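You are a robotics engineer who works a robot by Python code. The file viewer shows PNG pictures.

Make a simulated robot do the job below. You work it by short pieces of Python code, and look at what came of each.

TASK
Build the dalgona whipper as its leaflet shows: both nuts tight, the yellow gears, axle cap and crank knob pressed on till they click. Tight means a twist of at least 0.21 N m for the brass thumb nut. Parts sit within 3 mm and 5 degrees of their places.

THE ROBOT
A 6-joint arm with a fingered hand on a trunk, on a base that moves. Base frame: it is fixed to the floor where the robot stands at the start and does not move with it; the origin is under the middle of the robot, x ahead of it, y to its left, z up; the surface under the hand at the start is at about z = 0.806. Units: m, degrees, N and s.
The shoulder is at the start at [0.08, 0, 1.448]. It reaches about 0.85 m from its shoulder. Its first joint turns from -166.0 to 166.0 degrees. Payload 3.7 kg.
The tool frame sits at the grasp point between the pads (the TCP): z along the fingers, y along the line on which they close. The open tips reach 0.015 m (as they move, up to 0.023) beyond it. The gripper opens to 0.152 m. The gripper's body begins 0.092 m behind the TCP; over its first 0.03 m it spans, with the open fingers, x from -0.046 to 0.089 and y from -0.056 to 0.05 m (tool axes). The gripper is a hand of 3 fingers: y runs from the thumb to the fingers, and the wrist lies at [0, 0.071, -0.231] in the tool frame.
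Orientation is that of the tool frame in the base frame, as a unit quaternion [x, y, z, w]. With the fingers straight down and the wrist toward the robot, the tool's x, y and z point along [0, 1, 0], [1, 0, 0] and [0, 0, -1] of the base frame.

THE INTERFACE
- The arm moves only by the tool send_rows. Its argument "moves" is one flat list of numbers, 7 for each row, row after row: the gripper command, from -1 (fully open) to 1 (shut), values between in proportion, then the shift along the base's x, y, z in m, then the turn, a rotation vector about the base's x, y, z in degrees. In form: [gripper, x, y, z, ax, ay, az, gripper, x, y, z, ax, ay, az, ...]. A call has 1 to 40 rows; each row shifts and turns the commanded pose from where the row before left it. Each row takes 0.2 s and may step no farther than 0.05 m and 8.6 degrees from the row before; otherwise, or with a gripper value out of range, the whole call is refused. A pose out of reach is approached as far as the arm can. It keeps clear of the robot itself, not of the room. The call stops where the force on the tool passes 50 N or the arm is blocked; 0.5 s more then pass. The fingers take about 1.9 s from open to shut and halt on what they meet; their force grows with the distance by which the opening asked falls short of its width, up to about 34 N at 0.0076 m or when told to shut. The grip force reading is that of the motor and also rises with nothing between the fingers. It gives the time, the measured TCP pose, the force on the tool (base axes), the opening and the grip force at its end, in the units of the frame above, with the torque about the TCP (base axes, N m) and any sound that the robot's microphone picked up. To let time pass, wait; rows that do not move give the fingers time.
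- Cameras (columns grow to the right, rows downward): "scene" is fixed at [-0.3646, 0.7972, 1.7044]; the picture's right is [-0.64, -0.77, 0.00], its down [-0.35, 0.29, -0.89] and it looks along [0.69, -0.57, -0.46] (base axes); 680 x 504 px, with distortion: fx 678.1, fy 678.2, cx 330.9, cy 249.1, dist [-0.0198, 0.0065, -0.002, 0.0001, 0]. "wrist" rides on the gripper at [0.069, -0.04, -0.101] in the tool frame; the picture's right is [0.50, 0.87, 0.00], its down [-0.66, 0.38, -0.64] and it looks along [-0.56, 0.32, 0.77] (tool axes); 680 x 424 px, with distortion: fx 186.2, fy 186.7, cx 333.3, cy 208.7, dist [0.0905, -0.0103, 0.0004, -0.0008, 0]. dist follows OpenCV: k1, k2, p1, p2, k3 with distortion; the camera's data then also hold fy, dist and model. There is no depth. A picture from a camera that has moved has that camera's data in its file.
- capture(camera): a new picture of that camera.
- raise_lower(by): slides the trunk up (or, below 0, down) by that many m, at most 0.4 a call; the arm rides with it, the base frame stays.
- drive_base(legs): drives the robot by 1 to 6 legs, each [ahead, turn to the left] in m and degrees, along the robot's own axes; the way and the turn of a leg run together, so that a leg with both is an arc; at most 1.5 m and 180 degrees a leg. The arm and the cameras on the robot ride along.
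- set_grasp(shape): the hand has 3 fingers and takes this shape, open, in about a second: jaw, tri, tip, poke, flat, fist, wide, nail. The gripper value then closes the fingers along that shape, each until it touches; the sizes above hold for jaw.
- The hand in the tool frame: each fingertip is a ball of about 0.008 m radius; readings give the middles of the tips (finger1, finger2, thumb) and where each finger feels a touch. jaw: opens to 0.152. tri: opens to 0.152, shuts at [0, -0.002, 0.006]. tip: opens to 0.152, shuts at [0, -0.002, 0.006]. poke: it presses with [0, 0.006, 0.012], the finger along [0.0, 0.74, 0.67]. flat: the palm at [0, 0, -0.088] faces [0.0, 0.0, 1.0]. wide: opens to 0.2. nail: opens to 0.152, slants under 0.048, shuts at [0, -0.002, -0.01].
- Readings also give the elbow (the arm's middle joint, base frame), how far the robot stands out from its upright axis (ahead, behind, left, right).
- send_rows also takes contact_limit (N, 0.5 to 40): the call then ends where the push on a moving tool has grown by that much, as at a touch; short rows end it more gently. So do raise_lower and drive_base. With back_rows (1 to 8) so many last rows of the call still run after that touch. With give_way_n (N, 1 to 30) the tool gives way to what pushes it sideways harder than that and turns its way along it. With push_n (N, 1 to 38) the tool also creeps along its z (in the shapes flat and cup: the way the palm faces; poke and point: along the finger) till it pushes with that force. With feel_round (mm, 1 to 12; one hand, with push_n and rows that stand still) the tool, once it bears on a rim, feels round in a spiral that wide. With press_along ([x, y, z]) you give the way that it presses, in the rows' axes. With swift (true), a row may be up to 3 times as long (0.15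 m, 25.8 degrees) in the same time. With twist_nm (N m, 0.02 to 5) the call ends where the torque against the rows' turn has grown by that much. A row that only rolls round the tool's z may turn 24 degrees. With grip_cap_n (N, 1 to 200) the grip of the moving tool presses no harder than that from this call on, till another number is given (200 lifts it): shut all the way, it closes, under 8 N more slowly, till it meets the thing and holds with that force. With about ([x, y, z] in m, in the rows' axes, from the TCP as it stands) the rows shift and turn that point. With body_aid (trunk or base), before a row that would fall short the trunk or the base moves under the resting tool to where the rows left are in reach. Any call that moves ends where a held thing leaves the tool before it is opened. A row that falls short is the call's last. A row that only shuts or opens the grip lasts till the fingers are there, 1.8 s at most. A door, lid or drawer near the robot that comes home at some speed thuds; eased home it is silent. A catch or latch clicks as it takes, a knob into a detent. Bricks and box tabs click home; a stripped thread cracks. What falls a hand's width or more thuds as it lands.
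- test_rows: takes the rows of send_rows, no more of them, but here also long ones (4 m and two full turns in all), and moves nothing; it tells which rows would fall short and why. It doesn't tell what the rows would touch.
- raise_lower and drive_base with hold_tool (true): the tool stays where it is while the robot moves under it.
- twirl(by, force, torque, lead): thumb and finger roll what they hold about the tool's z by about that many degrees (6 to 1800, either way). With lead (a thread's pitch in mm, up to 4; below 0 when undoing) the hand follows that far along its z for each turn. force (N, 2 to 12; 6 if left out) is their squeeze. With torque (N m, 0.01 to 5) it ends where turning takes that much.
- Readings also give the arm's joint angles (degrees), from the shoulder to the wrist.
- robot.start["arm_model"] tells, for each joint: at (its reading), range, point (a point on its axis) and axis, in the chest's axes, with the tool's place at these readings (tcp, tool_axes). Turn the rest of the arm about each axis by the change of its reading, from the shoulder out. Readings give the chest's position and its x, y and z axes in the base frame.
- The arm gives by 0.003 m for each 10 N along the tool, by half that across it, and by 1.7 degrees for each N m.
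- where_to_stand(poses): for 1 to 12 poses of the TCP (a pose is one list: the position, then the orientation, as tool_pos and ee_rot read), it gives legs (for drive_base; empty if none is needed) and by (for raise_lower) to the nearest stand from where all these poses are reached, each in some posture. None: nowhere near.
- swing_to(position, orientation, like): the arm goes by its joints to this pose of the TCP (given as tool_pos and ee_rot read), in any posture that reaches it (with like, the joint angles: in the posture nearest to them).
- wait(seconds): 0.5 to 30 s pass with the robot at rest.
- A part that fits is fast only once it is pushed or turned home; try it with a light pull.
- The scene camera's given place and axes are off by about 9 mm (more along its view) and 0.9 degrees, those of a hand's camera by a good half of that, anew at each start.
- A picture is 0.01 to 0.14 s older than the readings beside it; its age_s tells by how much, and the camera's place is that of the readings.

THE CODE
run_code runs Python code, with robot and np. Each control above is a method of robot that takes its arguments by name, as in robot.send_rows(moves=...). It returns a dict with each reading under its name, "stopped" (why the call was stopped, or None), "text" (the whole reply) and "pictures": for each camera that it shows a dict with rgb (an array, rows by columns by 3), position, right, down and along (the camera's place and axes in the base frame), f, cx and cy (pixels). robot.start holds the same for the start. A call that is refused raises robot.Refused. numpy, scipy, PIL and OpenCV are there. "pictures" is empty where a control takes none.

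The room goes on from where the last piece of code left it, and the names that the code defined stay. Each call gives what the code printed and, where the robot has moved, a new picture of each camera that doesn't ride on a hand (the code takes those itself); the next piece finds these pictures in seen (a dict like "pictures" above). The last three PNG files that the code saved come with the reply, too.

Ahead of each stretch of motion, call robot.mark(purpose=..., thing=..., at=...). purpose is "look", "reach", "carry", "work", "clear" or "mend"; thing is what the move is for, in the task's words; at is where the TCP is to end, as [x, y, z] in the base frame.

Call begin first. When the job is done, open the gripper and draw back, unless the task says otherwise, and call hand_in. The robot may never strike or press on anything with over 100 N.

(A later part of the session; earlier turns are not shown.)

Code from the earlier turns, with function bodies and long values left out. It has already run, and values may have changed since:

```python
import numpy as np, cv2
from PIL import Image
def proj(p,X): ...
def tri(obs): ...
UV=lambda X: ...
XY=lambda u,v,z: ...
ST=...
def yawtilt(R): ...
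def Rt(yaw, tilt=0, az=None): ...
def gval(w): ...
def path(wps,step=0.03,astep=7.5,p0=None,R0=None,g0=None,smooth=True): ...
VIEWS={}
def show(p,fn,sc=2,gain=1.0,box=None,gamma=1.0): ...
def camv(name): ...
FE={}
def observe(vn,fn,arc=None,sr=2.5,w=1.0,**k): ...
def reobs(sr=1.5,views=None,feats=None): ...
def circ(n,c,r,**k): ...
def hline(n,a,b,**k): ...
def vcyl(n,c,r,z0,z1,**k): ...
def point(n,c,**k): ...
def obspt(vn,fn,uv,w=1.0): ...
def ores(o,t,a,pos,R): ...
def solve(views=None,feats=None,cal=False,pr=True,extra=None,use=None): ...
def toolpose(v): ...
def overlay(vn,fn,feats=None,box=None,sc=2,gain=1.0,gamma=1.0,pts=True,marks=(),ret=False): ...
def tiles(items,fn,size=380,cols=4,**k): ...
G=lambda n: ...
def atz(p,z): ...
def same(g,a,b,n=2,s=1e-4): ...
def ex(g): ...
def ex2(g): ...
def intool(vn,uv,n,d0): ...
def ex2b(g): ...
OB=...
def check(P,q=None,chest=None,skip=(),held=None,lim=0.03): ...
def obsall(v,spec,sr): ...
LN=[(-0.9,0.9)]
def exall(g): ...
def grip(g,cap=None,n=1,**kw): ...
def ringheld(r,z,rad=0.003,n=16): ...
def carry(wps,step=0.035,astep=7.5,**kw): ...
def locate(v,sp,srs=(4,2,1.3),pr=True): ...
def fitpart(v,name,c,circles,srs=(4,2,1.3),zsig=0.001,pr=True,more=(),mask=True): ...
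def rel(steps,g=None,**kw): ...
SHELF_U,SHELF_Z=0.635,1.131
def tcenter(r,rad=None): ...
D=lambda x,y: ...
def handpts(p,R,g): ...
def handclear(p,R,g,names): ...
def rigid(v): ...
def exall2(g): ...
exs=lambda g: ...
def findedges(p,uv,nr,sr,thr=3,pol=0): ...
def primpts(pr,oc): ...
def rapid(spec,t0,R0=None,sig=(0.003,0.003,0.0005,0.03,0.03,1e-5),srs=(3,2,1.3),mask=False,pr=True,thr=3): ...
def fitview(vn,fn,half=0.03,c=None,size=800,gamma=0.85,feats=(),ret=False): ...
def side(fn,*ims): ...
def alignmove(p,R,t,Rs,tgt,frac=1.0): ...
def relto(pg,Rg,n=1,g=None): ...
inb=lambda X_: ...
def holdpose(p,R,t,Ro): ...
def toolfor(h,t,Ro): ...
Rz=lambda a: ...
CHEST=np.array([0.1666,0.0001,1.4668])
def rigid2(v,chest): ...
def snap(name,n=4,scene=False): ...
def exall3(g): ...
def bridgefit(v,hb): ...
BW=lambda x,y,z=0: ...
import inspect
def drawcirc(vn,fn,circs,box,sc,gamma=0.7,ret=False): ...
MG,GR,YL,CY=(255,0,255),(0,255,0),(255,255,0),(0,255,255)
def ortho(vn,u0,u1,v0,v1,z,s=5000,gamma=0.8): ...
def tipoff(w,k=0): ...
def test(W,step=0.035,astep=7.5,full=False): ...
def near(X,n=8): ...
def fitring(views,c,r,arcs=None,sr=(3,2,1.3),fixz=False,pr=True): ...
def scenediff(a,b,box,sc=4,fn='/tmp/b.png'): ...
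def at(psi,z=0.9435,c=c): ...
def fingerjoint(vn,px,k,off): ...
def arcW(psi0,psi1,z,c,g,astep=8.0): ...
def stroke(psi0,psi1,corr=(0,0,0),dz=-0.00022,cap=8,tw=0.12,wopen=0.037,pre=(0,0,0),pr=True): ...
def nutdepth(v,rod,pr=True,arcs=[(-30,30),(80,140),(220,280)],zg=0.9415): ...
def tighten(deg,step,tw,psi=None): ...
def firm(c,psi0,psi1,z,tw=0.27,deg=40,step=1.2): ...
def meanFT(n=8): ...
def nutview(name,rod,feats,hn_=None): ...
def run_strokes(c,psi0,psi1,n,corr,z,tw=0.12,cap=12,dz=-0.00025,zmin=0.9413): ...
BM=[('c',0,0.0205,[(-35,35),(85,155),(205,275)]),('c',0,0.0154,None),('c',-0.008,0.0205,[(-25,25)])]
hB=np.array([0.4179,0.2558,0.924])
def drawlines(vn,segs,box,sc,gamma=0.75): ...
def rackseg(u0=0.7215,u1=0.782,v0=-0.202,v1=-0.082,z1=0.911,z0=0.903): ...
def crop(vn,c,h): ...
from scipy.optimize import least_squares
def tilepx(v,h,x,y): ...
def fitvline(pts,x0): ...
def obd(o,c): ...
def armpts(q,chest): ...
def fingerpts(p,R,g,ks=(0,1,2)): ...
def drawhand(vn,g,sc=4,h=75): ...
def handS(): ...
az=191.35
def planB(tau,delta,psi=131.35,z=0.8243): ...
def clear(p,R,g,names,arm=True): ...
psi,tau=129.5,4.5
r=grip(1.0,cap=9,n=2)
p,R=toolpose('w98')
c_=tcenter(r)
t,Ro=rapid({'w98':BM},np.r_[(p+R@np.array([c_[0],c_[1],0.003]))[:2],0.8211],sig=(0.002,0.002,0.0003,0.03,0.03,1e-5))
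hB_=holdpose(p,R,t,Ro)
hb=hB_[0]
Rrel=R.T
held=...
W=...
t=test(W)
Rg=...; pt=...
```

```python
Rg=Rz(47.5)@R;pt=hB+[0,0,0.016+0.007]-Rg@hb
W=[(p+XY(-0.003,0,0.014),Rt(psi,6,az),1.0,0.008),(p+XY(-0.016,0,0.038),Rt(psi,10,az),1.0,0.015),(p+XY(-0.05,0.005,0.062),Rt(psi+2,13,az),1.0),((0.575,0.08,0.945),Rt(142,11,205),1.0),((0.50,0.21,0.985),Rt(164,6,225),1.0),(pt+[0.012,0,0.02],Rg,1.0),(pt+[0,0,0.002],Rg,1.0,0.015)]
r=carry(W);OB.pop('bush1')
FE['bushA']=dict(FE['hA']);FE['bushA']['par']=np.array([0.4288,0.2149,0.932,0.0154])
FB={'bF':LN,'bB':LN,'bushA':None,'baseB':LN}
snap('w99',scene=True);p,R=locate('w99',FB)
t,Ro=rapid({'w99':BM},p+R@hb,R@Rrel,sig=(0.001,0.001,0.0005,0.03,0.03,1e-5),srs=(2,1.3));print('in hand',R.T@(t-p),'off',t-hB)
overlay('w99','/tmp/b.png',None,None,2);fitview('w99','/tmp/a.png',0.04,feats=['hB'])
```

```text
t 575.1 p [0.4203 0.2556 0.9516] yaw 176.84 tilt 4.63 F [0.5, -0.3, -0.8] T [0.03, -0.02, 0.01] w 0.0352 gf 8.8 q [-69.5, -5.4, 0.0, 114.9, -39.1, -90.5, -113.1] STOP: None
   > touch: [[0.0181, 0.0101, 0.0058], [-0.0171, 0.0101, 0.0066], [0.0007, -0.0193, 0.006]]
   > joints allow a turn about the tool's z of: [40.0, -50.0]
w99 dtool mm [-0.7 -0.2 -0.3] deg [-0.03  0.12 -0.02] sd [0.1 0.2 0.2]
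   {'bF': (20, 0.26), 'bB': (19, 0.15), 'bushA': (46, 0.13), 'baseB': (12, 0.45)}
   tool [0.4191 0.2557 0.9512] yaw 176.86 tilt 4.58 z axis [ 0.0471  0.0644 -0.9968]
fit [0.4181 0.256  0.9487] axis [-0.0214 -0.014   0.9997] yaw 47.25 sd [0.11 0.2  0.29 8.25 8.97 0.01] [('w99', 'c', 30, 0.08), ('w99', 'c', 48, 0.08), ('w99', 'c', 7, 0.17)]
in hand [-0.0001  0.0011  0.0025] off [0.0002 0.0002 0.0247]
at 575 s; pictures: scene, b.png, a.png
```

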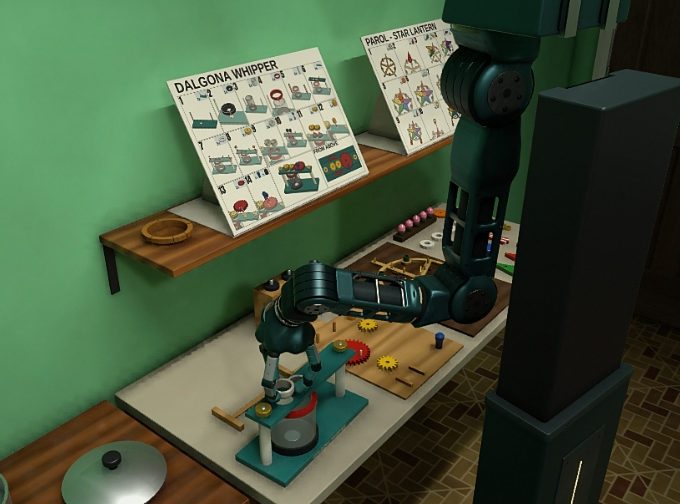

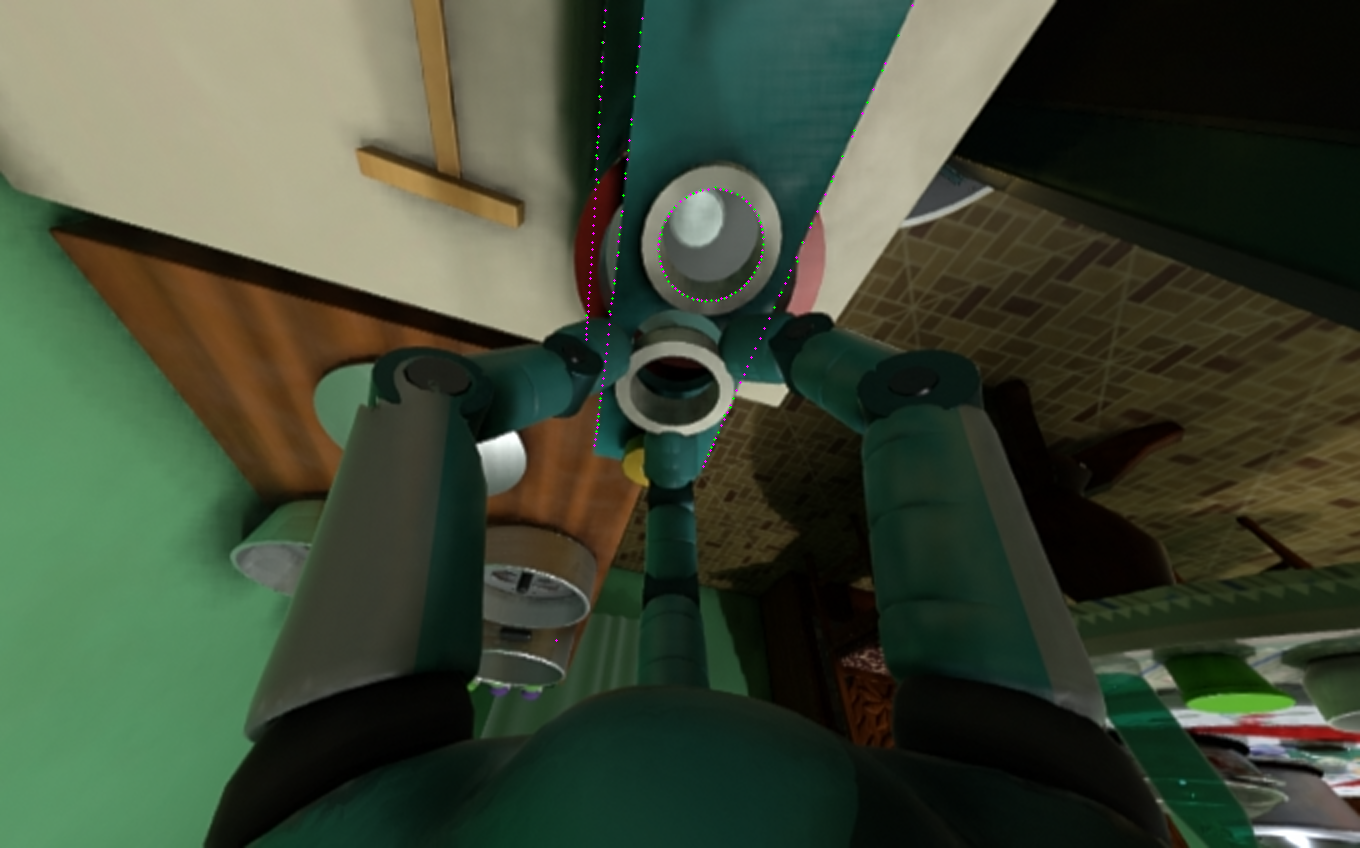

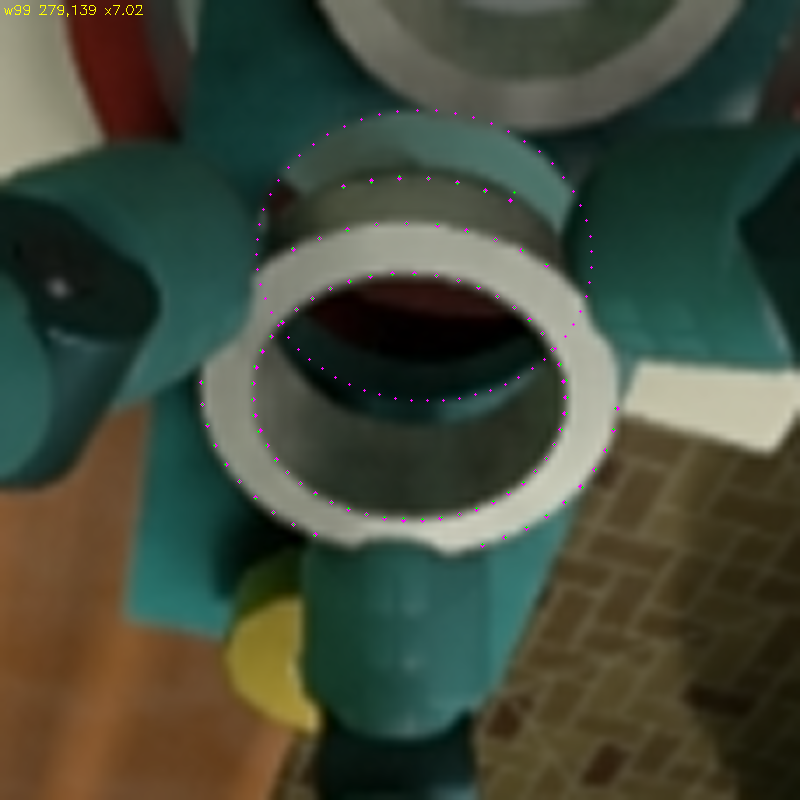

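```python
r=rel([(-0.0005,-0.0002,-0.003),(0,0,-0.003),(0,0,-0.002),(0,0,-0.002),(0,0,-0.0015),(0,0,-0.001)],g=1.0,contact_limit=2.5)
snap('w100',scene=True);p,R=locate('w100',FB)
t,Ro=rapid({'w100':BM},p+R@hb,R@Rrel,sig=(0.001,0.001,0.0005,0.03,0.03,1e-5),srs=(2,1.3));print('in hand',R.T@(t-p),'off',t-hB)
fitview('w100','/tmp/a.png',0.04,feats=['hB'])
```

```text
t 576.8 p [0.4191 0.2561 0.9388] yaw 176.92 tilt 4.68 F [-1.1, -0.9, 5.0] T [0.0, -0.03, 0.04] w 0.0338 gf 9.0 q [-69.4, -5.7, 0.0, 112.6, -39.0, -88.5, -111.6] STOP: None
   > joints allow a turn about the tool's z of: [40.0, -50.0]
w100 dtool mm [-0.7 -0.1  0.3] deg [-0.03  0.08 -0.04] sd [0.1 0.1 0.2]
   {'bF': (21, 0.24), 'bB': (19, 0.16), 'bushA': (47, 0.12), 'baseB': (10, 0.15)}
   tool [0.4194 0.256  0.9398] yaw 176.88 tilt 4.52 z axis [ 0.0456  0.0642 -0.9969]
fit [0.4189 0.2559 0.9379] axis [-0.0369 -0.0583  0.9976] yaw 47.24 sd [0.12 0.2  0.3  9.21 9.8  0.01] [('w100', 'c', 30, 0.06), ('w100', 'c', 48, 0.16), ('w100', 'c', 7, 0.49)]
in hand [0.0003 0.0006 0.0018] off [0.001  0.0001 0.0139]
at 577 s; pictures: scene, a.png
```

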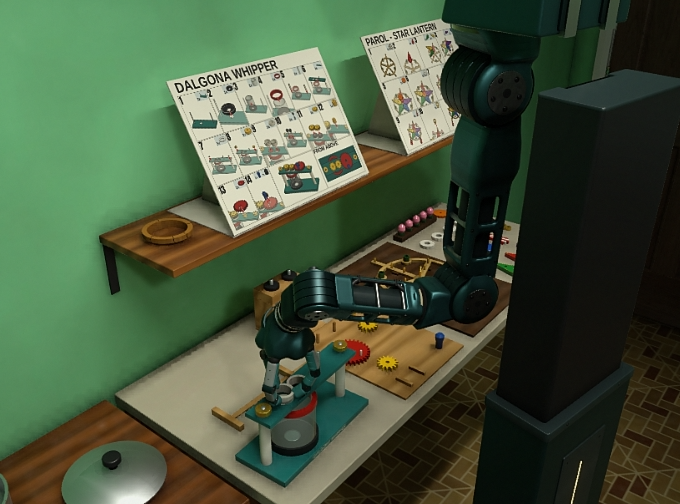

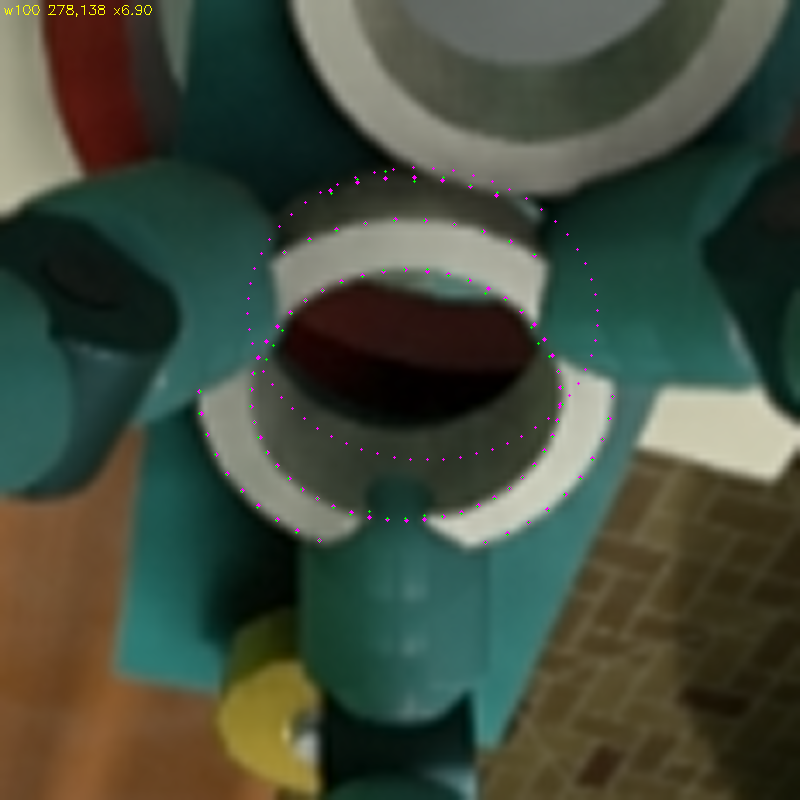

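```python
print(ST['last']['text'])
show(VIEWS['w100'],'/tmp/a.png',2)
uv=proj(camv('Sw100'),hB);a,b=int(uv[0]),int(uv[1]);drawcirc('Sw100','/tmp/b.png',[],(a-35,b-40,a+35,b+30),12)
```

```text
t: 576.8
tool_pos: [0.4191, 0.2561, 0.9388]
ee_rot: [-0.687, 0.725, 0.008, 0.04]
contact_force: [-1.1, -0.9, 5.0]
ft_torque: [0.0, -0.03, 0.04]
grip_width: 0.0338
grip_force: 9.0
shape: jaw
fingertips: [[0.0198, 0.0123, 0.005], [-0.0192, 0.0111, 0.0045], [0.0, -0.0215, 0.0047]]
joint angles: [-69.4, -5.7, 0.0, 112.6, -39.0, -88.5, -111.6]
elbow: [0.244, 0.0018, 1.1252]
joints allow a turn about the tool's z of: [40.0, -50.0]
trunk travel left (down, up): [-0.827, 0.013]
robot x, y, heading: [0.1629, -0.0004, 0.1]
stands out: [0.32, 0.268, 0.317, 0.304]
chest position: [0.166, -0.001, 1.4678]
chest axes: [[1.0, -0.0001, 0.0002], [0.0001, 1.0, 0.0], [-0.0002, 0.0, 1.0]]
at 577 s; pictures: a.png, b.png
```

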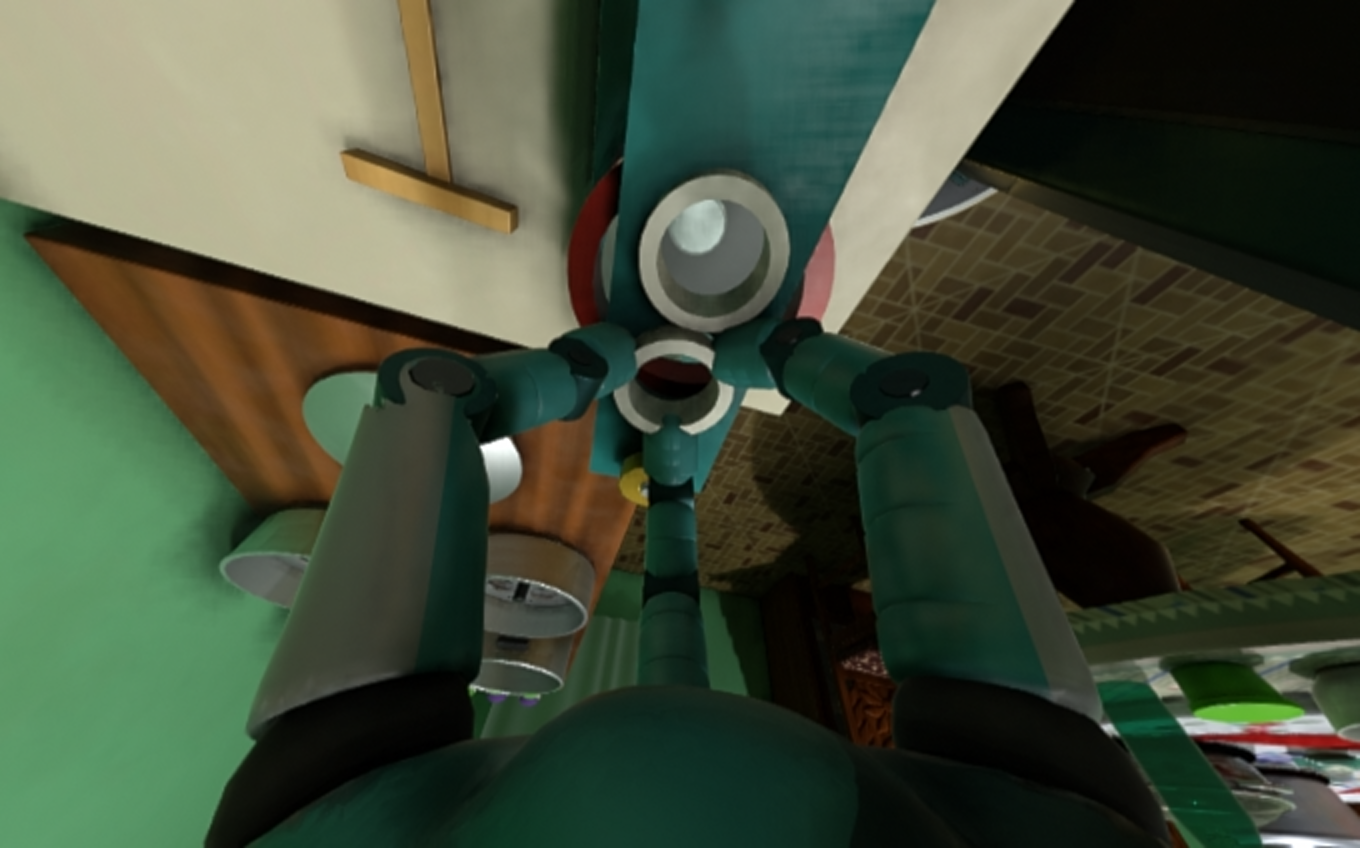

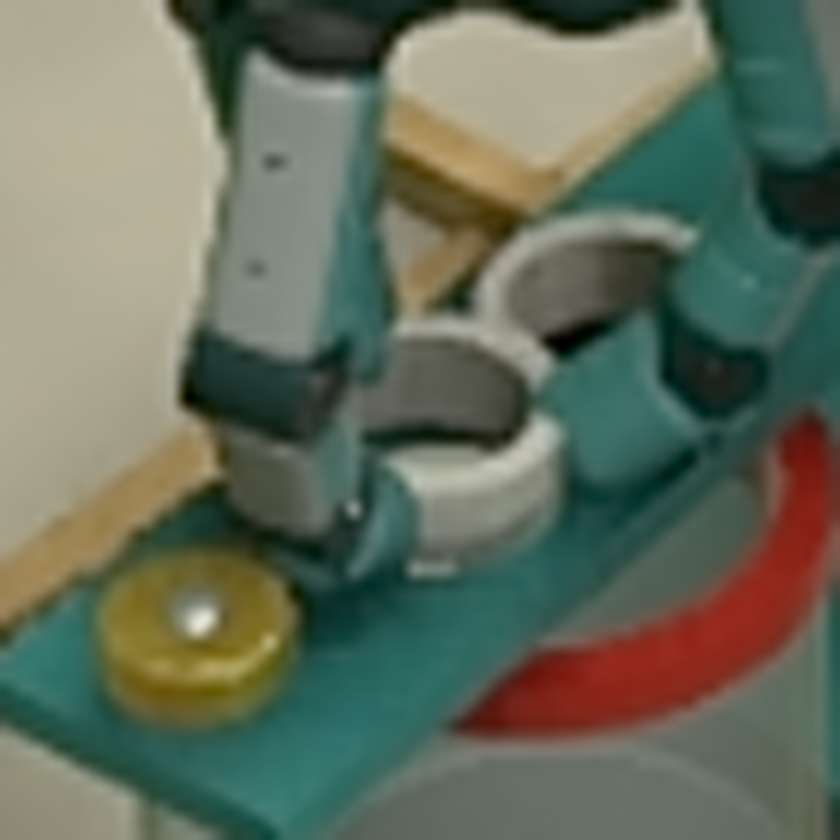

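```python
robot.mark(purpose='clear',thing='second white bushing',at=[0.423,0.253,0.975])
r=rel([(0,0,0.0007)],g=1.0) if False else None
r=rel([(0,0,0),(0,0,0.006),(0,0,0.012),(0.003,-0.002,0.016)],g=gval(0.044))
snap('w101',scene=True);p,R=locate('w101',FB)
t,Ro=rapid({'w101':[('c',0,0.0205,None),('c',0,0.0154,None),('c',-0.008,0.0205,[(-45,45)])],'Sw101':[('c',0,0.0205,[(90,270)]),('c',0,0.0154,None)]},hB+[0,0,0.008],sig=(0.001,0.001,0.002,0.03,0.03,1e-5),srs=(2,1.3));print('off',t-hB)
side('/tmp/a.png',fitview('w101',None,0.04,ret=True),fitview('Sw101',None,0.05,ret=True))
```

```text
t 578.8 p [0.421  0.2526 0.9743] yaw 176.92 tilt 4.68 F [0.5, 0.3, -0.9] T [-0.02, 0.01, -0.01] w 0.0432 gf 0.0 q [-68.4, -4.9, 0.0, 119.5, -38.8, -93.8, -117.1] STOP: None
   > joints allow a turn about the tool's z of: [30.0, -50.0]
w101 dtool mm [-0.5 -0.3 -0.2] deg [-0.03  0.1  -0.03] sd [0.2 0.2 0.3]
   {'bF': (23, 0.24), 'bB': (20, 0.13), 'bushA': (48, 0.09), 'baseB': (18, 0.45)}
   tool [0.4224 0.2514 0.974 ] yaw 176.87 tilt 4.60 z axis [ 0.0465  0.0654 -0.9968]
fit [0.4183 0.2563 0.9319] axis [0.0015 0.0046 1.    ] yaw -0.00 sd [ 0.09  0.11  0.2   9.09 11.52  0.01] [('w101', 'c', 48, 0.06), ('w101', 'c', 48, 0.07), ('w101', 'c', 12, 0.67), ('Sw101', 'c', 24, 0.24), ('Sw101', 'c', 46, 0.27)]
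off [0.0004 0.0005 0.0079]
at 579 s; pictures: scene, a.png
```

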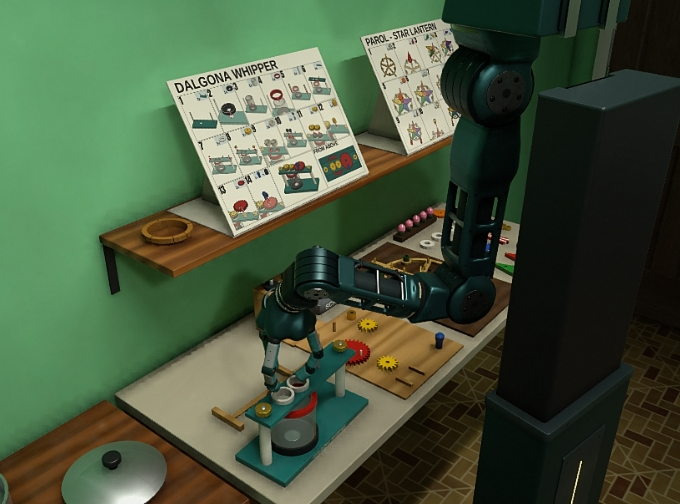

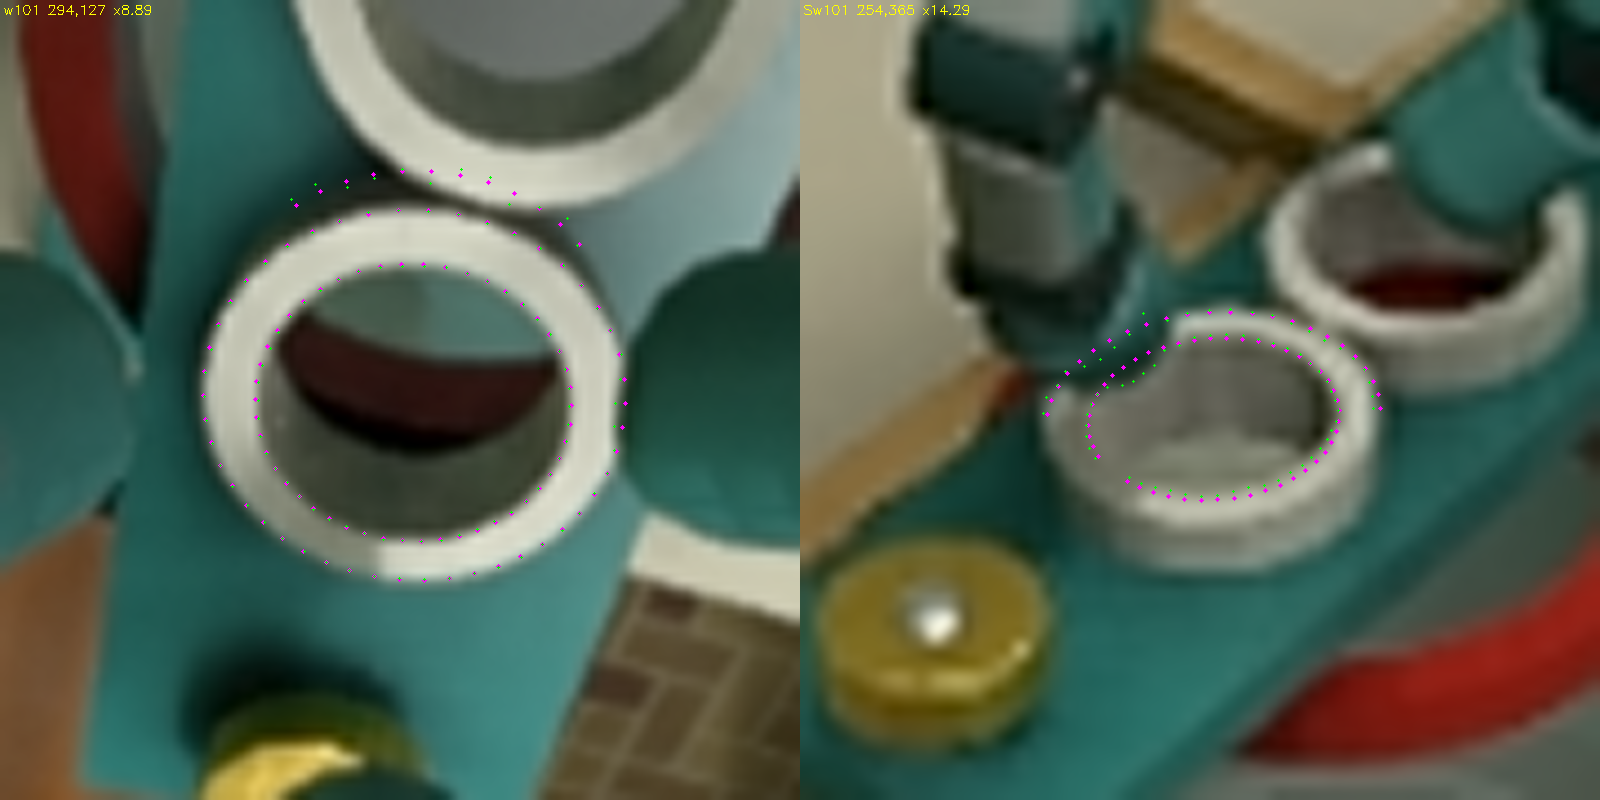

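```python
OB['bushB']=('c',0.4183,0.2563,0.0206,0.932)
wh1=np.array([0.7578,0.0385,0.92]);wh2=np.array([0.7684,-0.0194,0.92])
print(near(wh1,12),near(wh2,12),UV(wh1),UV(wh2))
items=[(v,wh1-[0,0,0.003],0.03,[]) for v in ('w96','w22','w52','w53')]+[(v,wh2-[0,0,0.003],0.03,[]) for v in ('w21','w22','w52','w29')]+[(v,wh1-[0,0,0.08],0.045,[]) for v in ('w97','w96','w53','w48')]
tiles(items,'/tmp/a.png',size=380,cols=4,gamma=0.6)
```

```text
['w96', 'w22', 'w21', 'w29', 'w28', 'w75', 'w67', 'w76', 'w77', 'w72', 'w71', 'w73'] ['w97', 'w98', 'w96', 'w22', 'w21', 'w29', 'w28', 'w31', 'w91', 'w30', 'w1', 'w52'] [ 0.7506 -0.1114  0.92  ] [ 0.7496 -0.1702  0.92  ]
at 579 s; pictures: a.png
```

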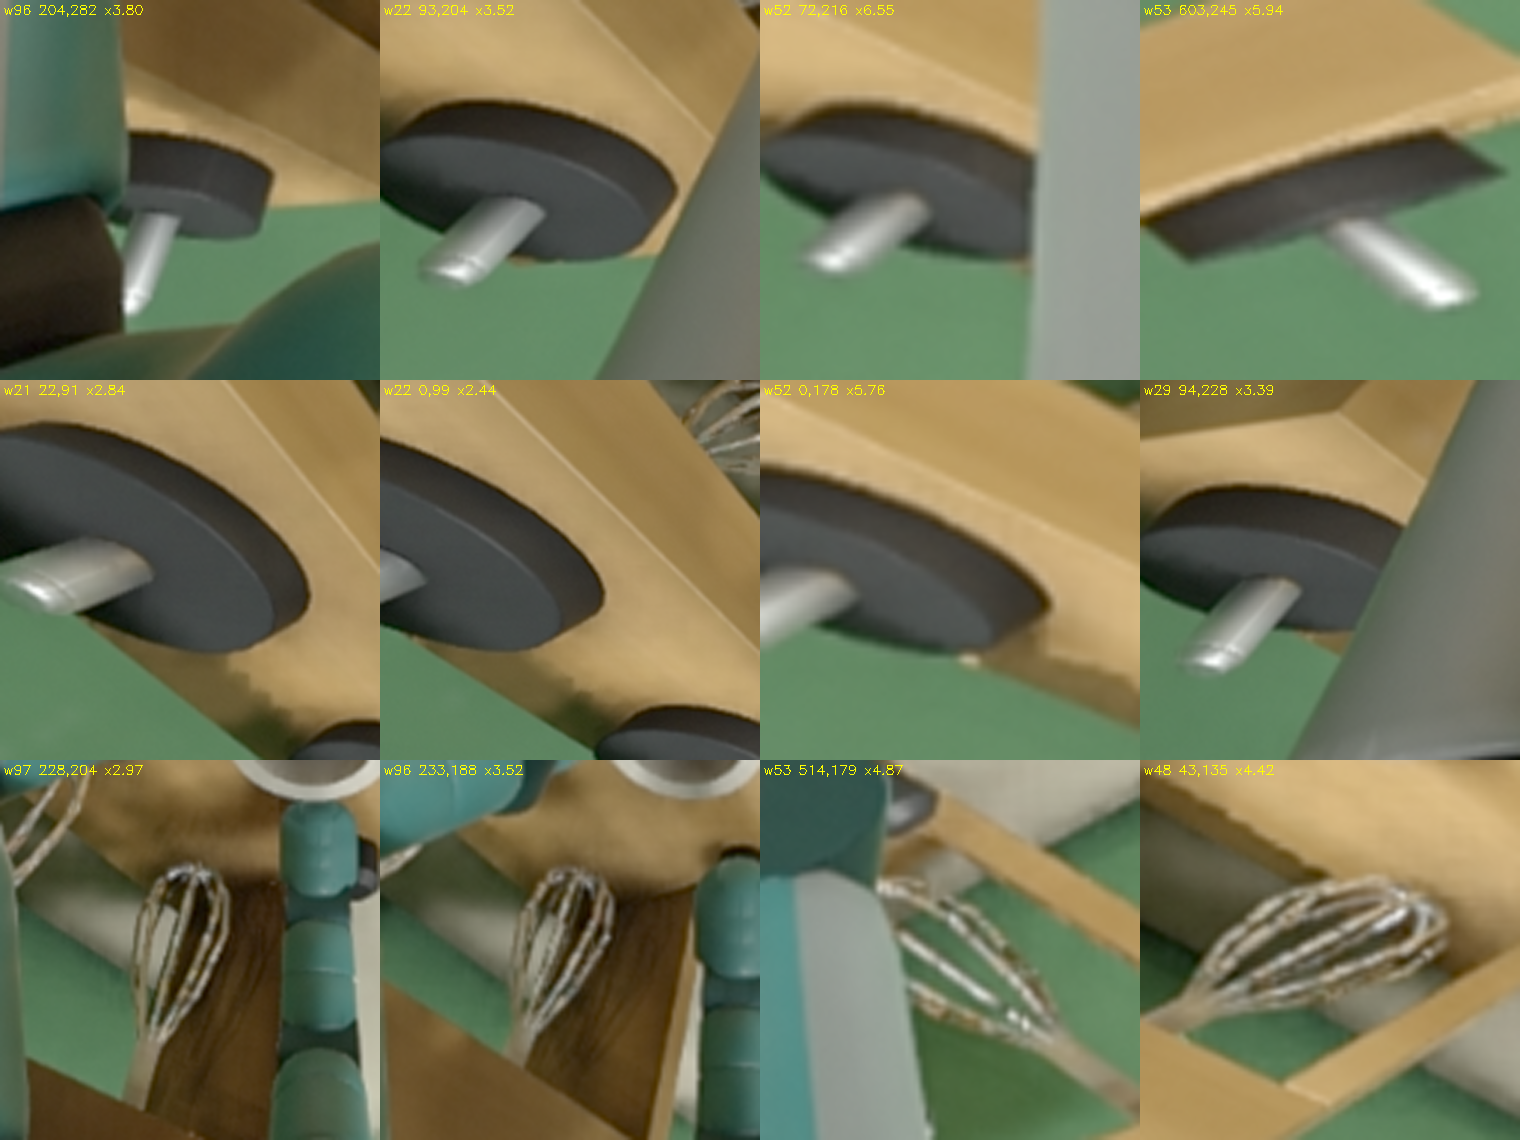

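```python
d2=fitring(['w21','w22','w52','w29'],wh2,0.017,{'w29':[(200,400)],'w21':[(0,360)]},sr=(5,3,2,1.3))
d1=fitring(['w96','w22','w52','w53'],wh1,0.017,None,sr=(4,3,2,1.3))
d2b=fitring(['w21','w22','w52','w29','w97'],[d2[0],d2[1],0.9115],d2[3],[(-70,70)],sr=(5,3,2,1.3))
print(UV(d1[:3]),UV(d2[:3]))
ims=[]
for v,d,h in (('w96',d1,55),('w22',d1,60),('w53',d1,35),('w21',d2,80),('w29',d2,60),('w97',d2,100)):
    ims.append(cv2.resize(drawcirc(v,None,[(d[:3],d[3],MG),((d[0],d[1],0.9115),d[3],GR),((d[0],d[1],d[2]),0.003,YL),((d[0],d[1],0.934),0.003,YL)],crop(v,d[:3],h),500/(2*h),gamma=0.6,ret=True),(500,500)))
Image.fromarray(np.vstack([np.hstack(ims[:3]),np.hstack(ims[3:])])).save('/tmp/a.png')
def vortho(vn,c,half,z0,z1,s=5000,gamma=0.6):
    q=camv(vn);d=q['position'][:2]-c[:2];d/=np.linalg.norm(d);e=np.array([-d[1],d[0],0]);xs=np.arange(-half,half,1/s);zs=np.arange(z1,z0,-1/s);X,Z=np.meshgrid(xs,zs)
    P=(np.array([c[0],c[1],0])+X[...,None]*e+Z[...,None]*np.array([0,0,1.])).reshape(-1,3);uv=proj(q,P).reshape(X.shape+(2,)).astype(np.float32)
    im=cv2.remap(VIEWS[vn]['rgb'].astype(np.float32),uv[...,0],uv[...,1],cv2.INTER_CUBIC);im=(255*np.clip(im/255,0,1)**gamma).astype(np.uint8).copy()
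    for z in np.arange(np.ceil(z0*100)/100,z1,0.01):
        y=int((z1-z)*s);cv2.putText(im,'%.2f'%z,(2,y+4),0,0.35,(255,255,255),1)
        for x in (-0.015,-0.01,-0.005,0,0.005,0.01,0.015): cv2.circle(im,(int((x+half)*s),y),1,(0,255,255),-1)
    cv2.putText(im,vn,(35,14),0,0.5,(255,255,0),1);return im
side('/tmp/b.png',*[vortho(v,d,0.025,0.80,0.94,6000) for v,d in (('w97',d1),('w96',d1),('w53',d1),('w65',d1),('w65',d2))])
```

```text
ring [ 0.7697 -0.0189  0.9196  0.0176] [('w21', 13, 0.83), ('w22', 11, 0.96), ('w52', 25, 0.41), ('w29', 8, 0.54)]
ring [0.758  0.0361 0.9205 0.0173] [('w96', 35, 0.7), ('w22', 23, 0.83), ('w52', 41, 0.49), ('w53', 43, 0.42)]
ring [ 0.7765 -0.0177  0.9115  0.0217] [('w21', 6, 0.49), ('w22', 6, 0.55), ('w52', 15, 0.57), ('w29', 12, 0.28), ('w97', 8, 0.3)]
[ 0.7503 -0.1138  0.9205] [ 0.7509 -0.17    0.9196]
at 579 s; pictures: a.png, b.png
```

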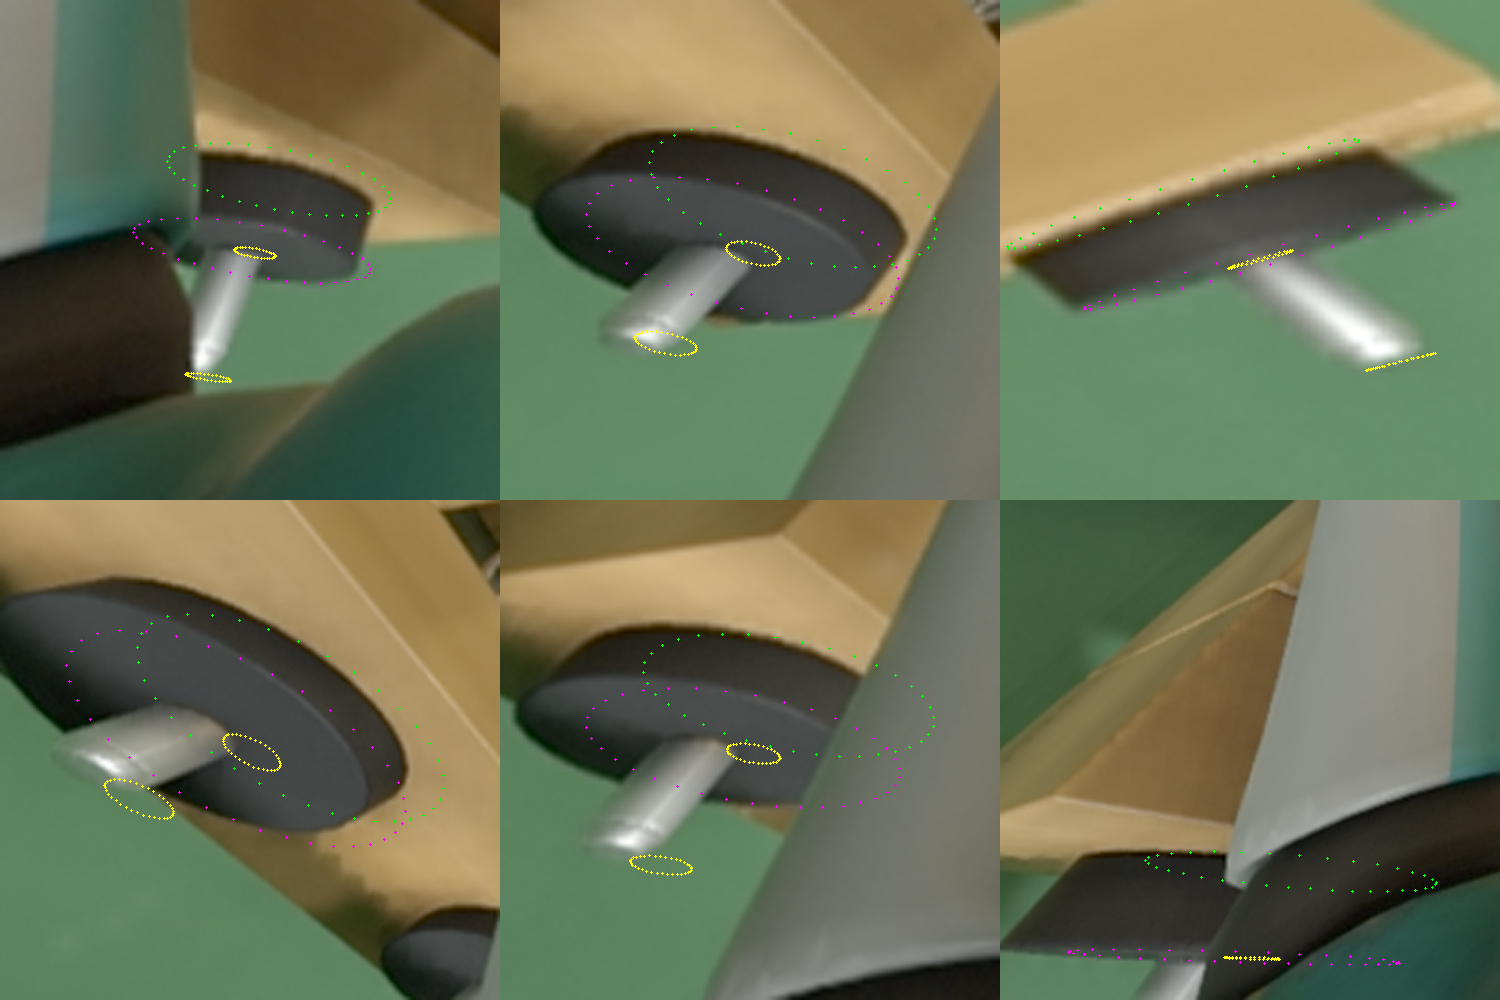

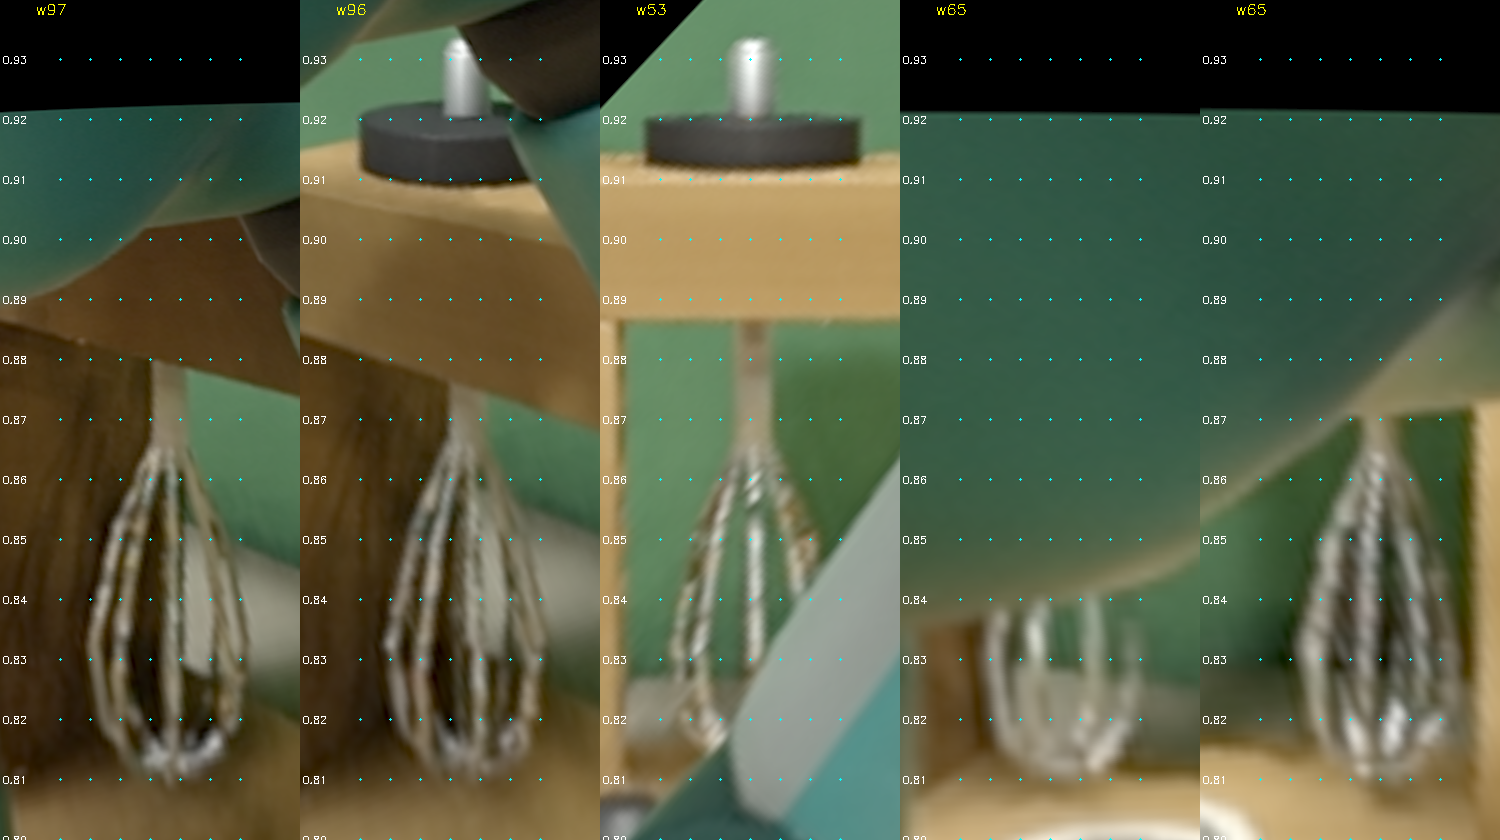

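```python
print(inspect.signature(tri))
def tp(v,d,h,x,y):
    b=crop(v,d[:3],h);s=500/(2*h);return (v,np.array([b[0]+(x+0.5)/s-0.5,b[1]+(y+0.5)/s-0.5]))
def tri2(obs,x0):
    s=least_squares(lambda X:np.concatenate([proj(camv(v),X)-px for v,px in obs]),x0,diff_step=1e-5);print(s.x,UV(s.x),np.round(s.fun,1));return s.x
e1=tri2([tp('w96',d1,55,232,253),tp('w22',d1,60,225,248),tp('w53',d1,35,262,263)],d1[:3])
e1t=tri2([tp('w96',d1,55,205,362),tp('w22',d1,60,135,338),tp('w53',d1,35,388,352)],d1[:3])
e2=tri2([tp('w21',d2,80,195,235),tp('w29',d2,60,205,248)],d2[:3])
e2t=tri2([tp('w21',d2,80,92,262),tp('w29',d2,60,112,345)],d2[:3])
f1=fitring(['w96','w22','w52','w53'],e1,0.018,None,sr=(3,2,1.3))
f2=fitring(['w21','w22','w52','w29'],e2,0.018,{'w29':[(200,400)]},sr=(3,2,1.3))
print(UV(f1[:3]),UV(f2[:3]))
ims=[]
for v,d,h in (('w96',f1,55),('w22',f1,60),('w53',f1,35),('w21',f2,80),('w29',f2,60),('w97',f2,100)):
    ims.append(cv2.resize(drawcirc(v,None,[(d[:3],d[3],MG),((d[0],d[1],d[2]-0.008),d[3],GR),((d[0],d[1],d[2]),0.0035,YL),((d[0],d[1],d[2]+0.013),0.0035,YL)],crop(v,d[:3],h),500/(2*h),gamma=0.6,ret=True),(500,500)))
Image.fromarray(np.vstack([np.hstack(ims[:3]),np.hstack(ims[3:])])).save('/tmp/a.png')
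```

```text
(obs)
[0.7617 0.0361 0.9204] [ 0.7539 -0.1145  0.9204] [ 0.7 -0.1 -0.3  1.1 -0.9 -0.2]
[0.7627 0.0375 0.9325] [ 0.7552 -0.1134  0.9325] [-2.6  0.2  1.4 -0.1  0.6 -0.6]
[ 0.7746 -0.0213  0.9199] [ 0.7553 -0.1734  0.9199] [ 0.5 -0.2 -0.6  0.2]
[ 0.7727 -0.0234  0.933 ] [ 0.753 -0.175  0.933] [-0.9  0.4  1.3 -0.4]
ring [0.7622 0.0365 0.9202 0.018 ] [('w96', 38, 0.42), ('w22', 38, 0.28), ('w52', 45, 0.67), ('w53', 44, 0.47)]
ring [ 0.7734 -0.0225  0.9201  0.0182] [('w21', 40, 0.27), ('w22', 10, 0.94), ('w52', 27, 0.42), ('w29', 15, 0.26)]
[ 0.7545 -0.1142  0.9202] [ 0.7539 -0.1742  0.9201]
at 579 s; pictures: a.png
```

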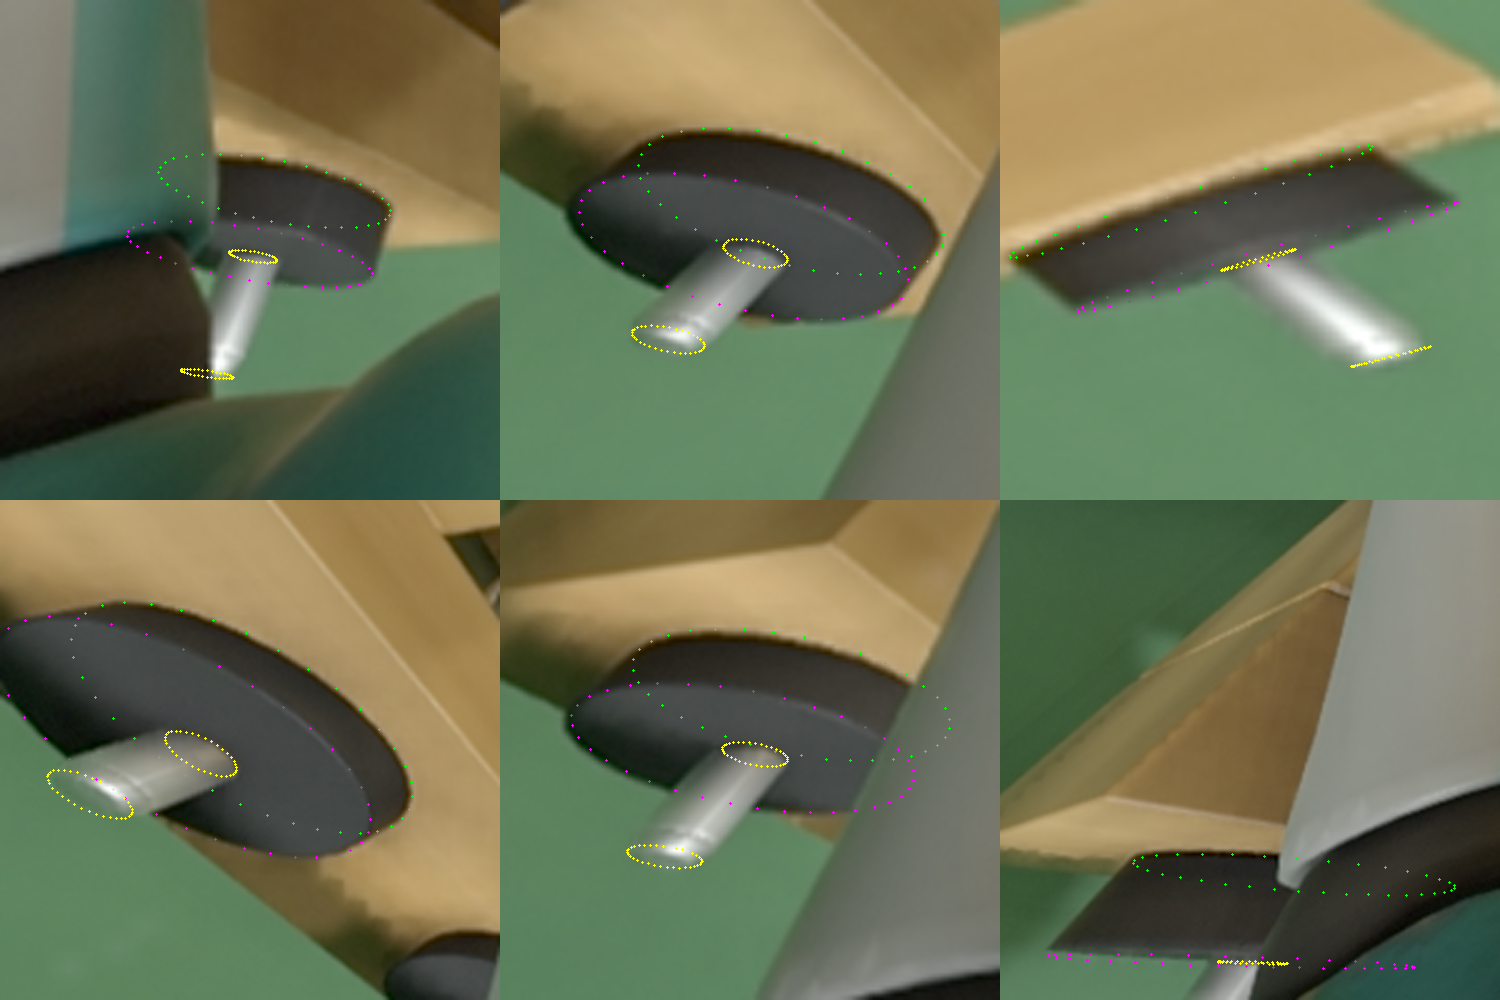

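```python
print(SHELF_U,SHELF_Z)
wh1=np.array([0.7622,0.0365,0.920]);wh2=np.array([0.7734,-0.0225,0.920])
OB['rackTop']=('B',0.725,0.786,-0.204,-0.084,0.891,0.912);OB['rackL']=('b',0.725,0.786,-0.092,-0.084,0.912);OB['rackR']=('b',0.725,0.786,-0.204,-0.196,0.912)
for n_,w_ in (('wh1',wh1),('wh2',wh2)): OB[n_]=('c',w_[0],w_[1],0.018,0.920);OB[n_+'s']=('c',w_[0],w_[1],0.0035,0.933)
print(robot.start['arm_model'])
```

```text
0.635 1.131
{'at': [22.81, 46.92, 0.0, 31.4, -15.98, -115.17, -24.8], 'range': [[-164.0, 164.0], [-66.0, 124.0], [0.0, 0.0], [2.0, 147.0], [-164.0, 164.0], [-115.0, 55.0], [-172.0, 172.0]], 'point': [[0.0799, 0.0001, 0.0983], [0.0799, 0.0001, 0.0001], [0.1489, -0.0289, -0.0699], [0.3318, -0.1058, -0.2074], [0.4009, -0.1349, -0.2587], [0.5616, -0.2024, -0.2947], [0.5166, -0.2024, -0.3483]], 'axis': [[0.0, -0.0001, -1.0], [-0.3876, -0.9218, 0.0001], [0.0, 0.0, 0.0], [-0.3876, -0.9218, 0.0001], [0.9028, -0.3796, -0.2023], [-0.3213, -0.9077, 0.2697], [-0.6428, -0.0001, -0.7661]], 'slides': [False, False, False, False, False, False, False], 'tcp': [0.4909, -0.2025, -0.5253], 'tool_axes': [[0.0, 1.0, -0.0002], [1.0, 0.0, 0.0], [0.0, -0.0002, -1.0]]}
at 579 s; pictures: none, as the robot has not moved
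```

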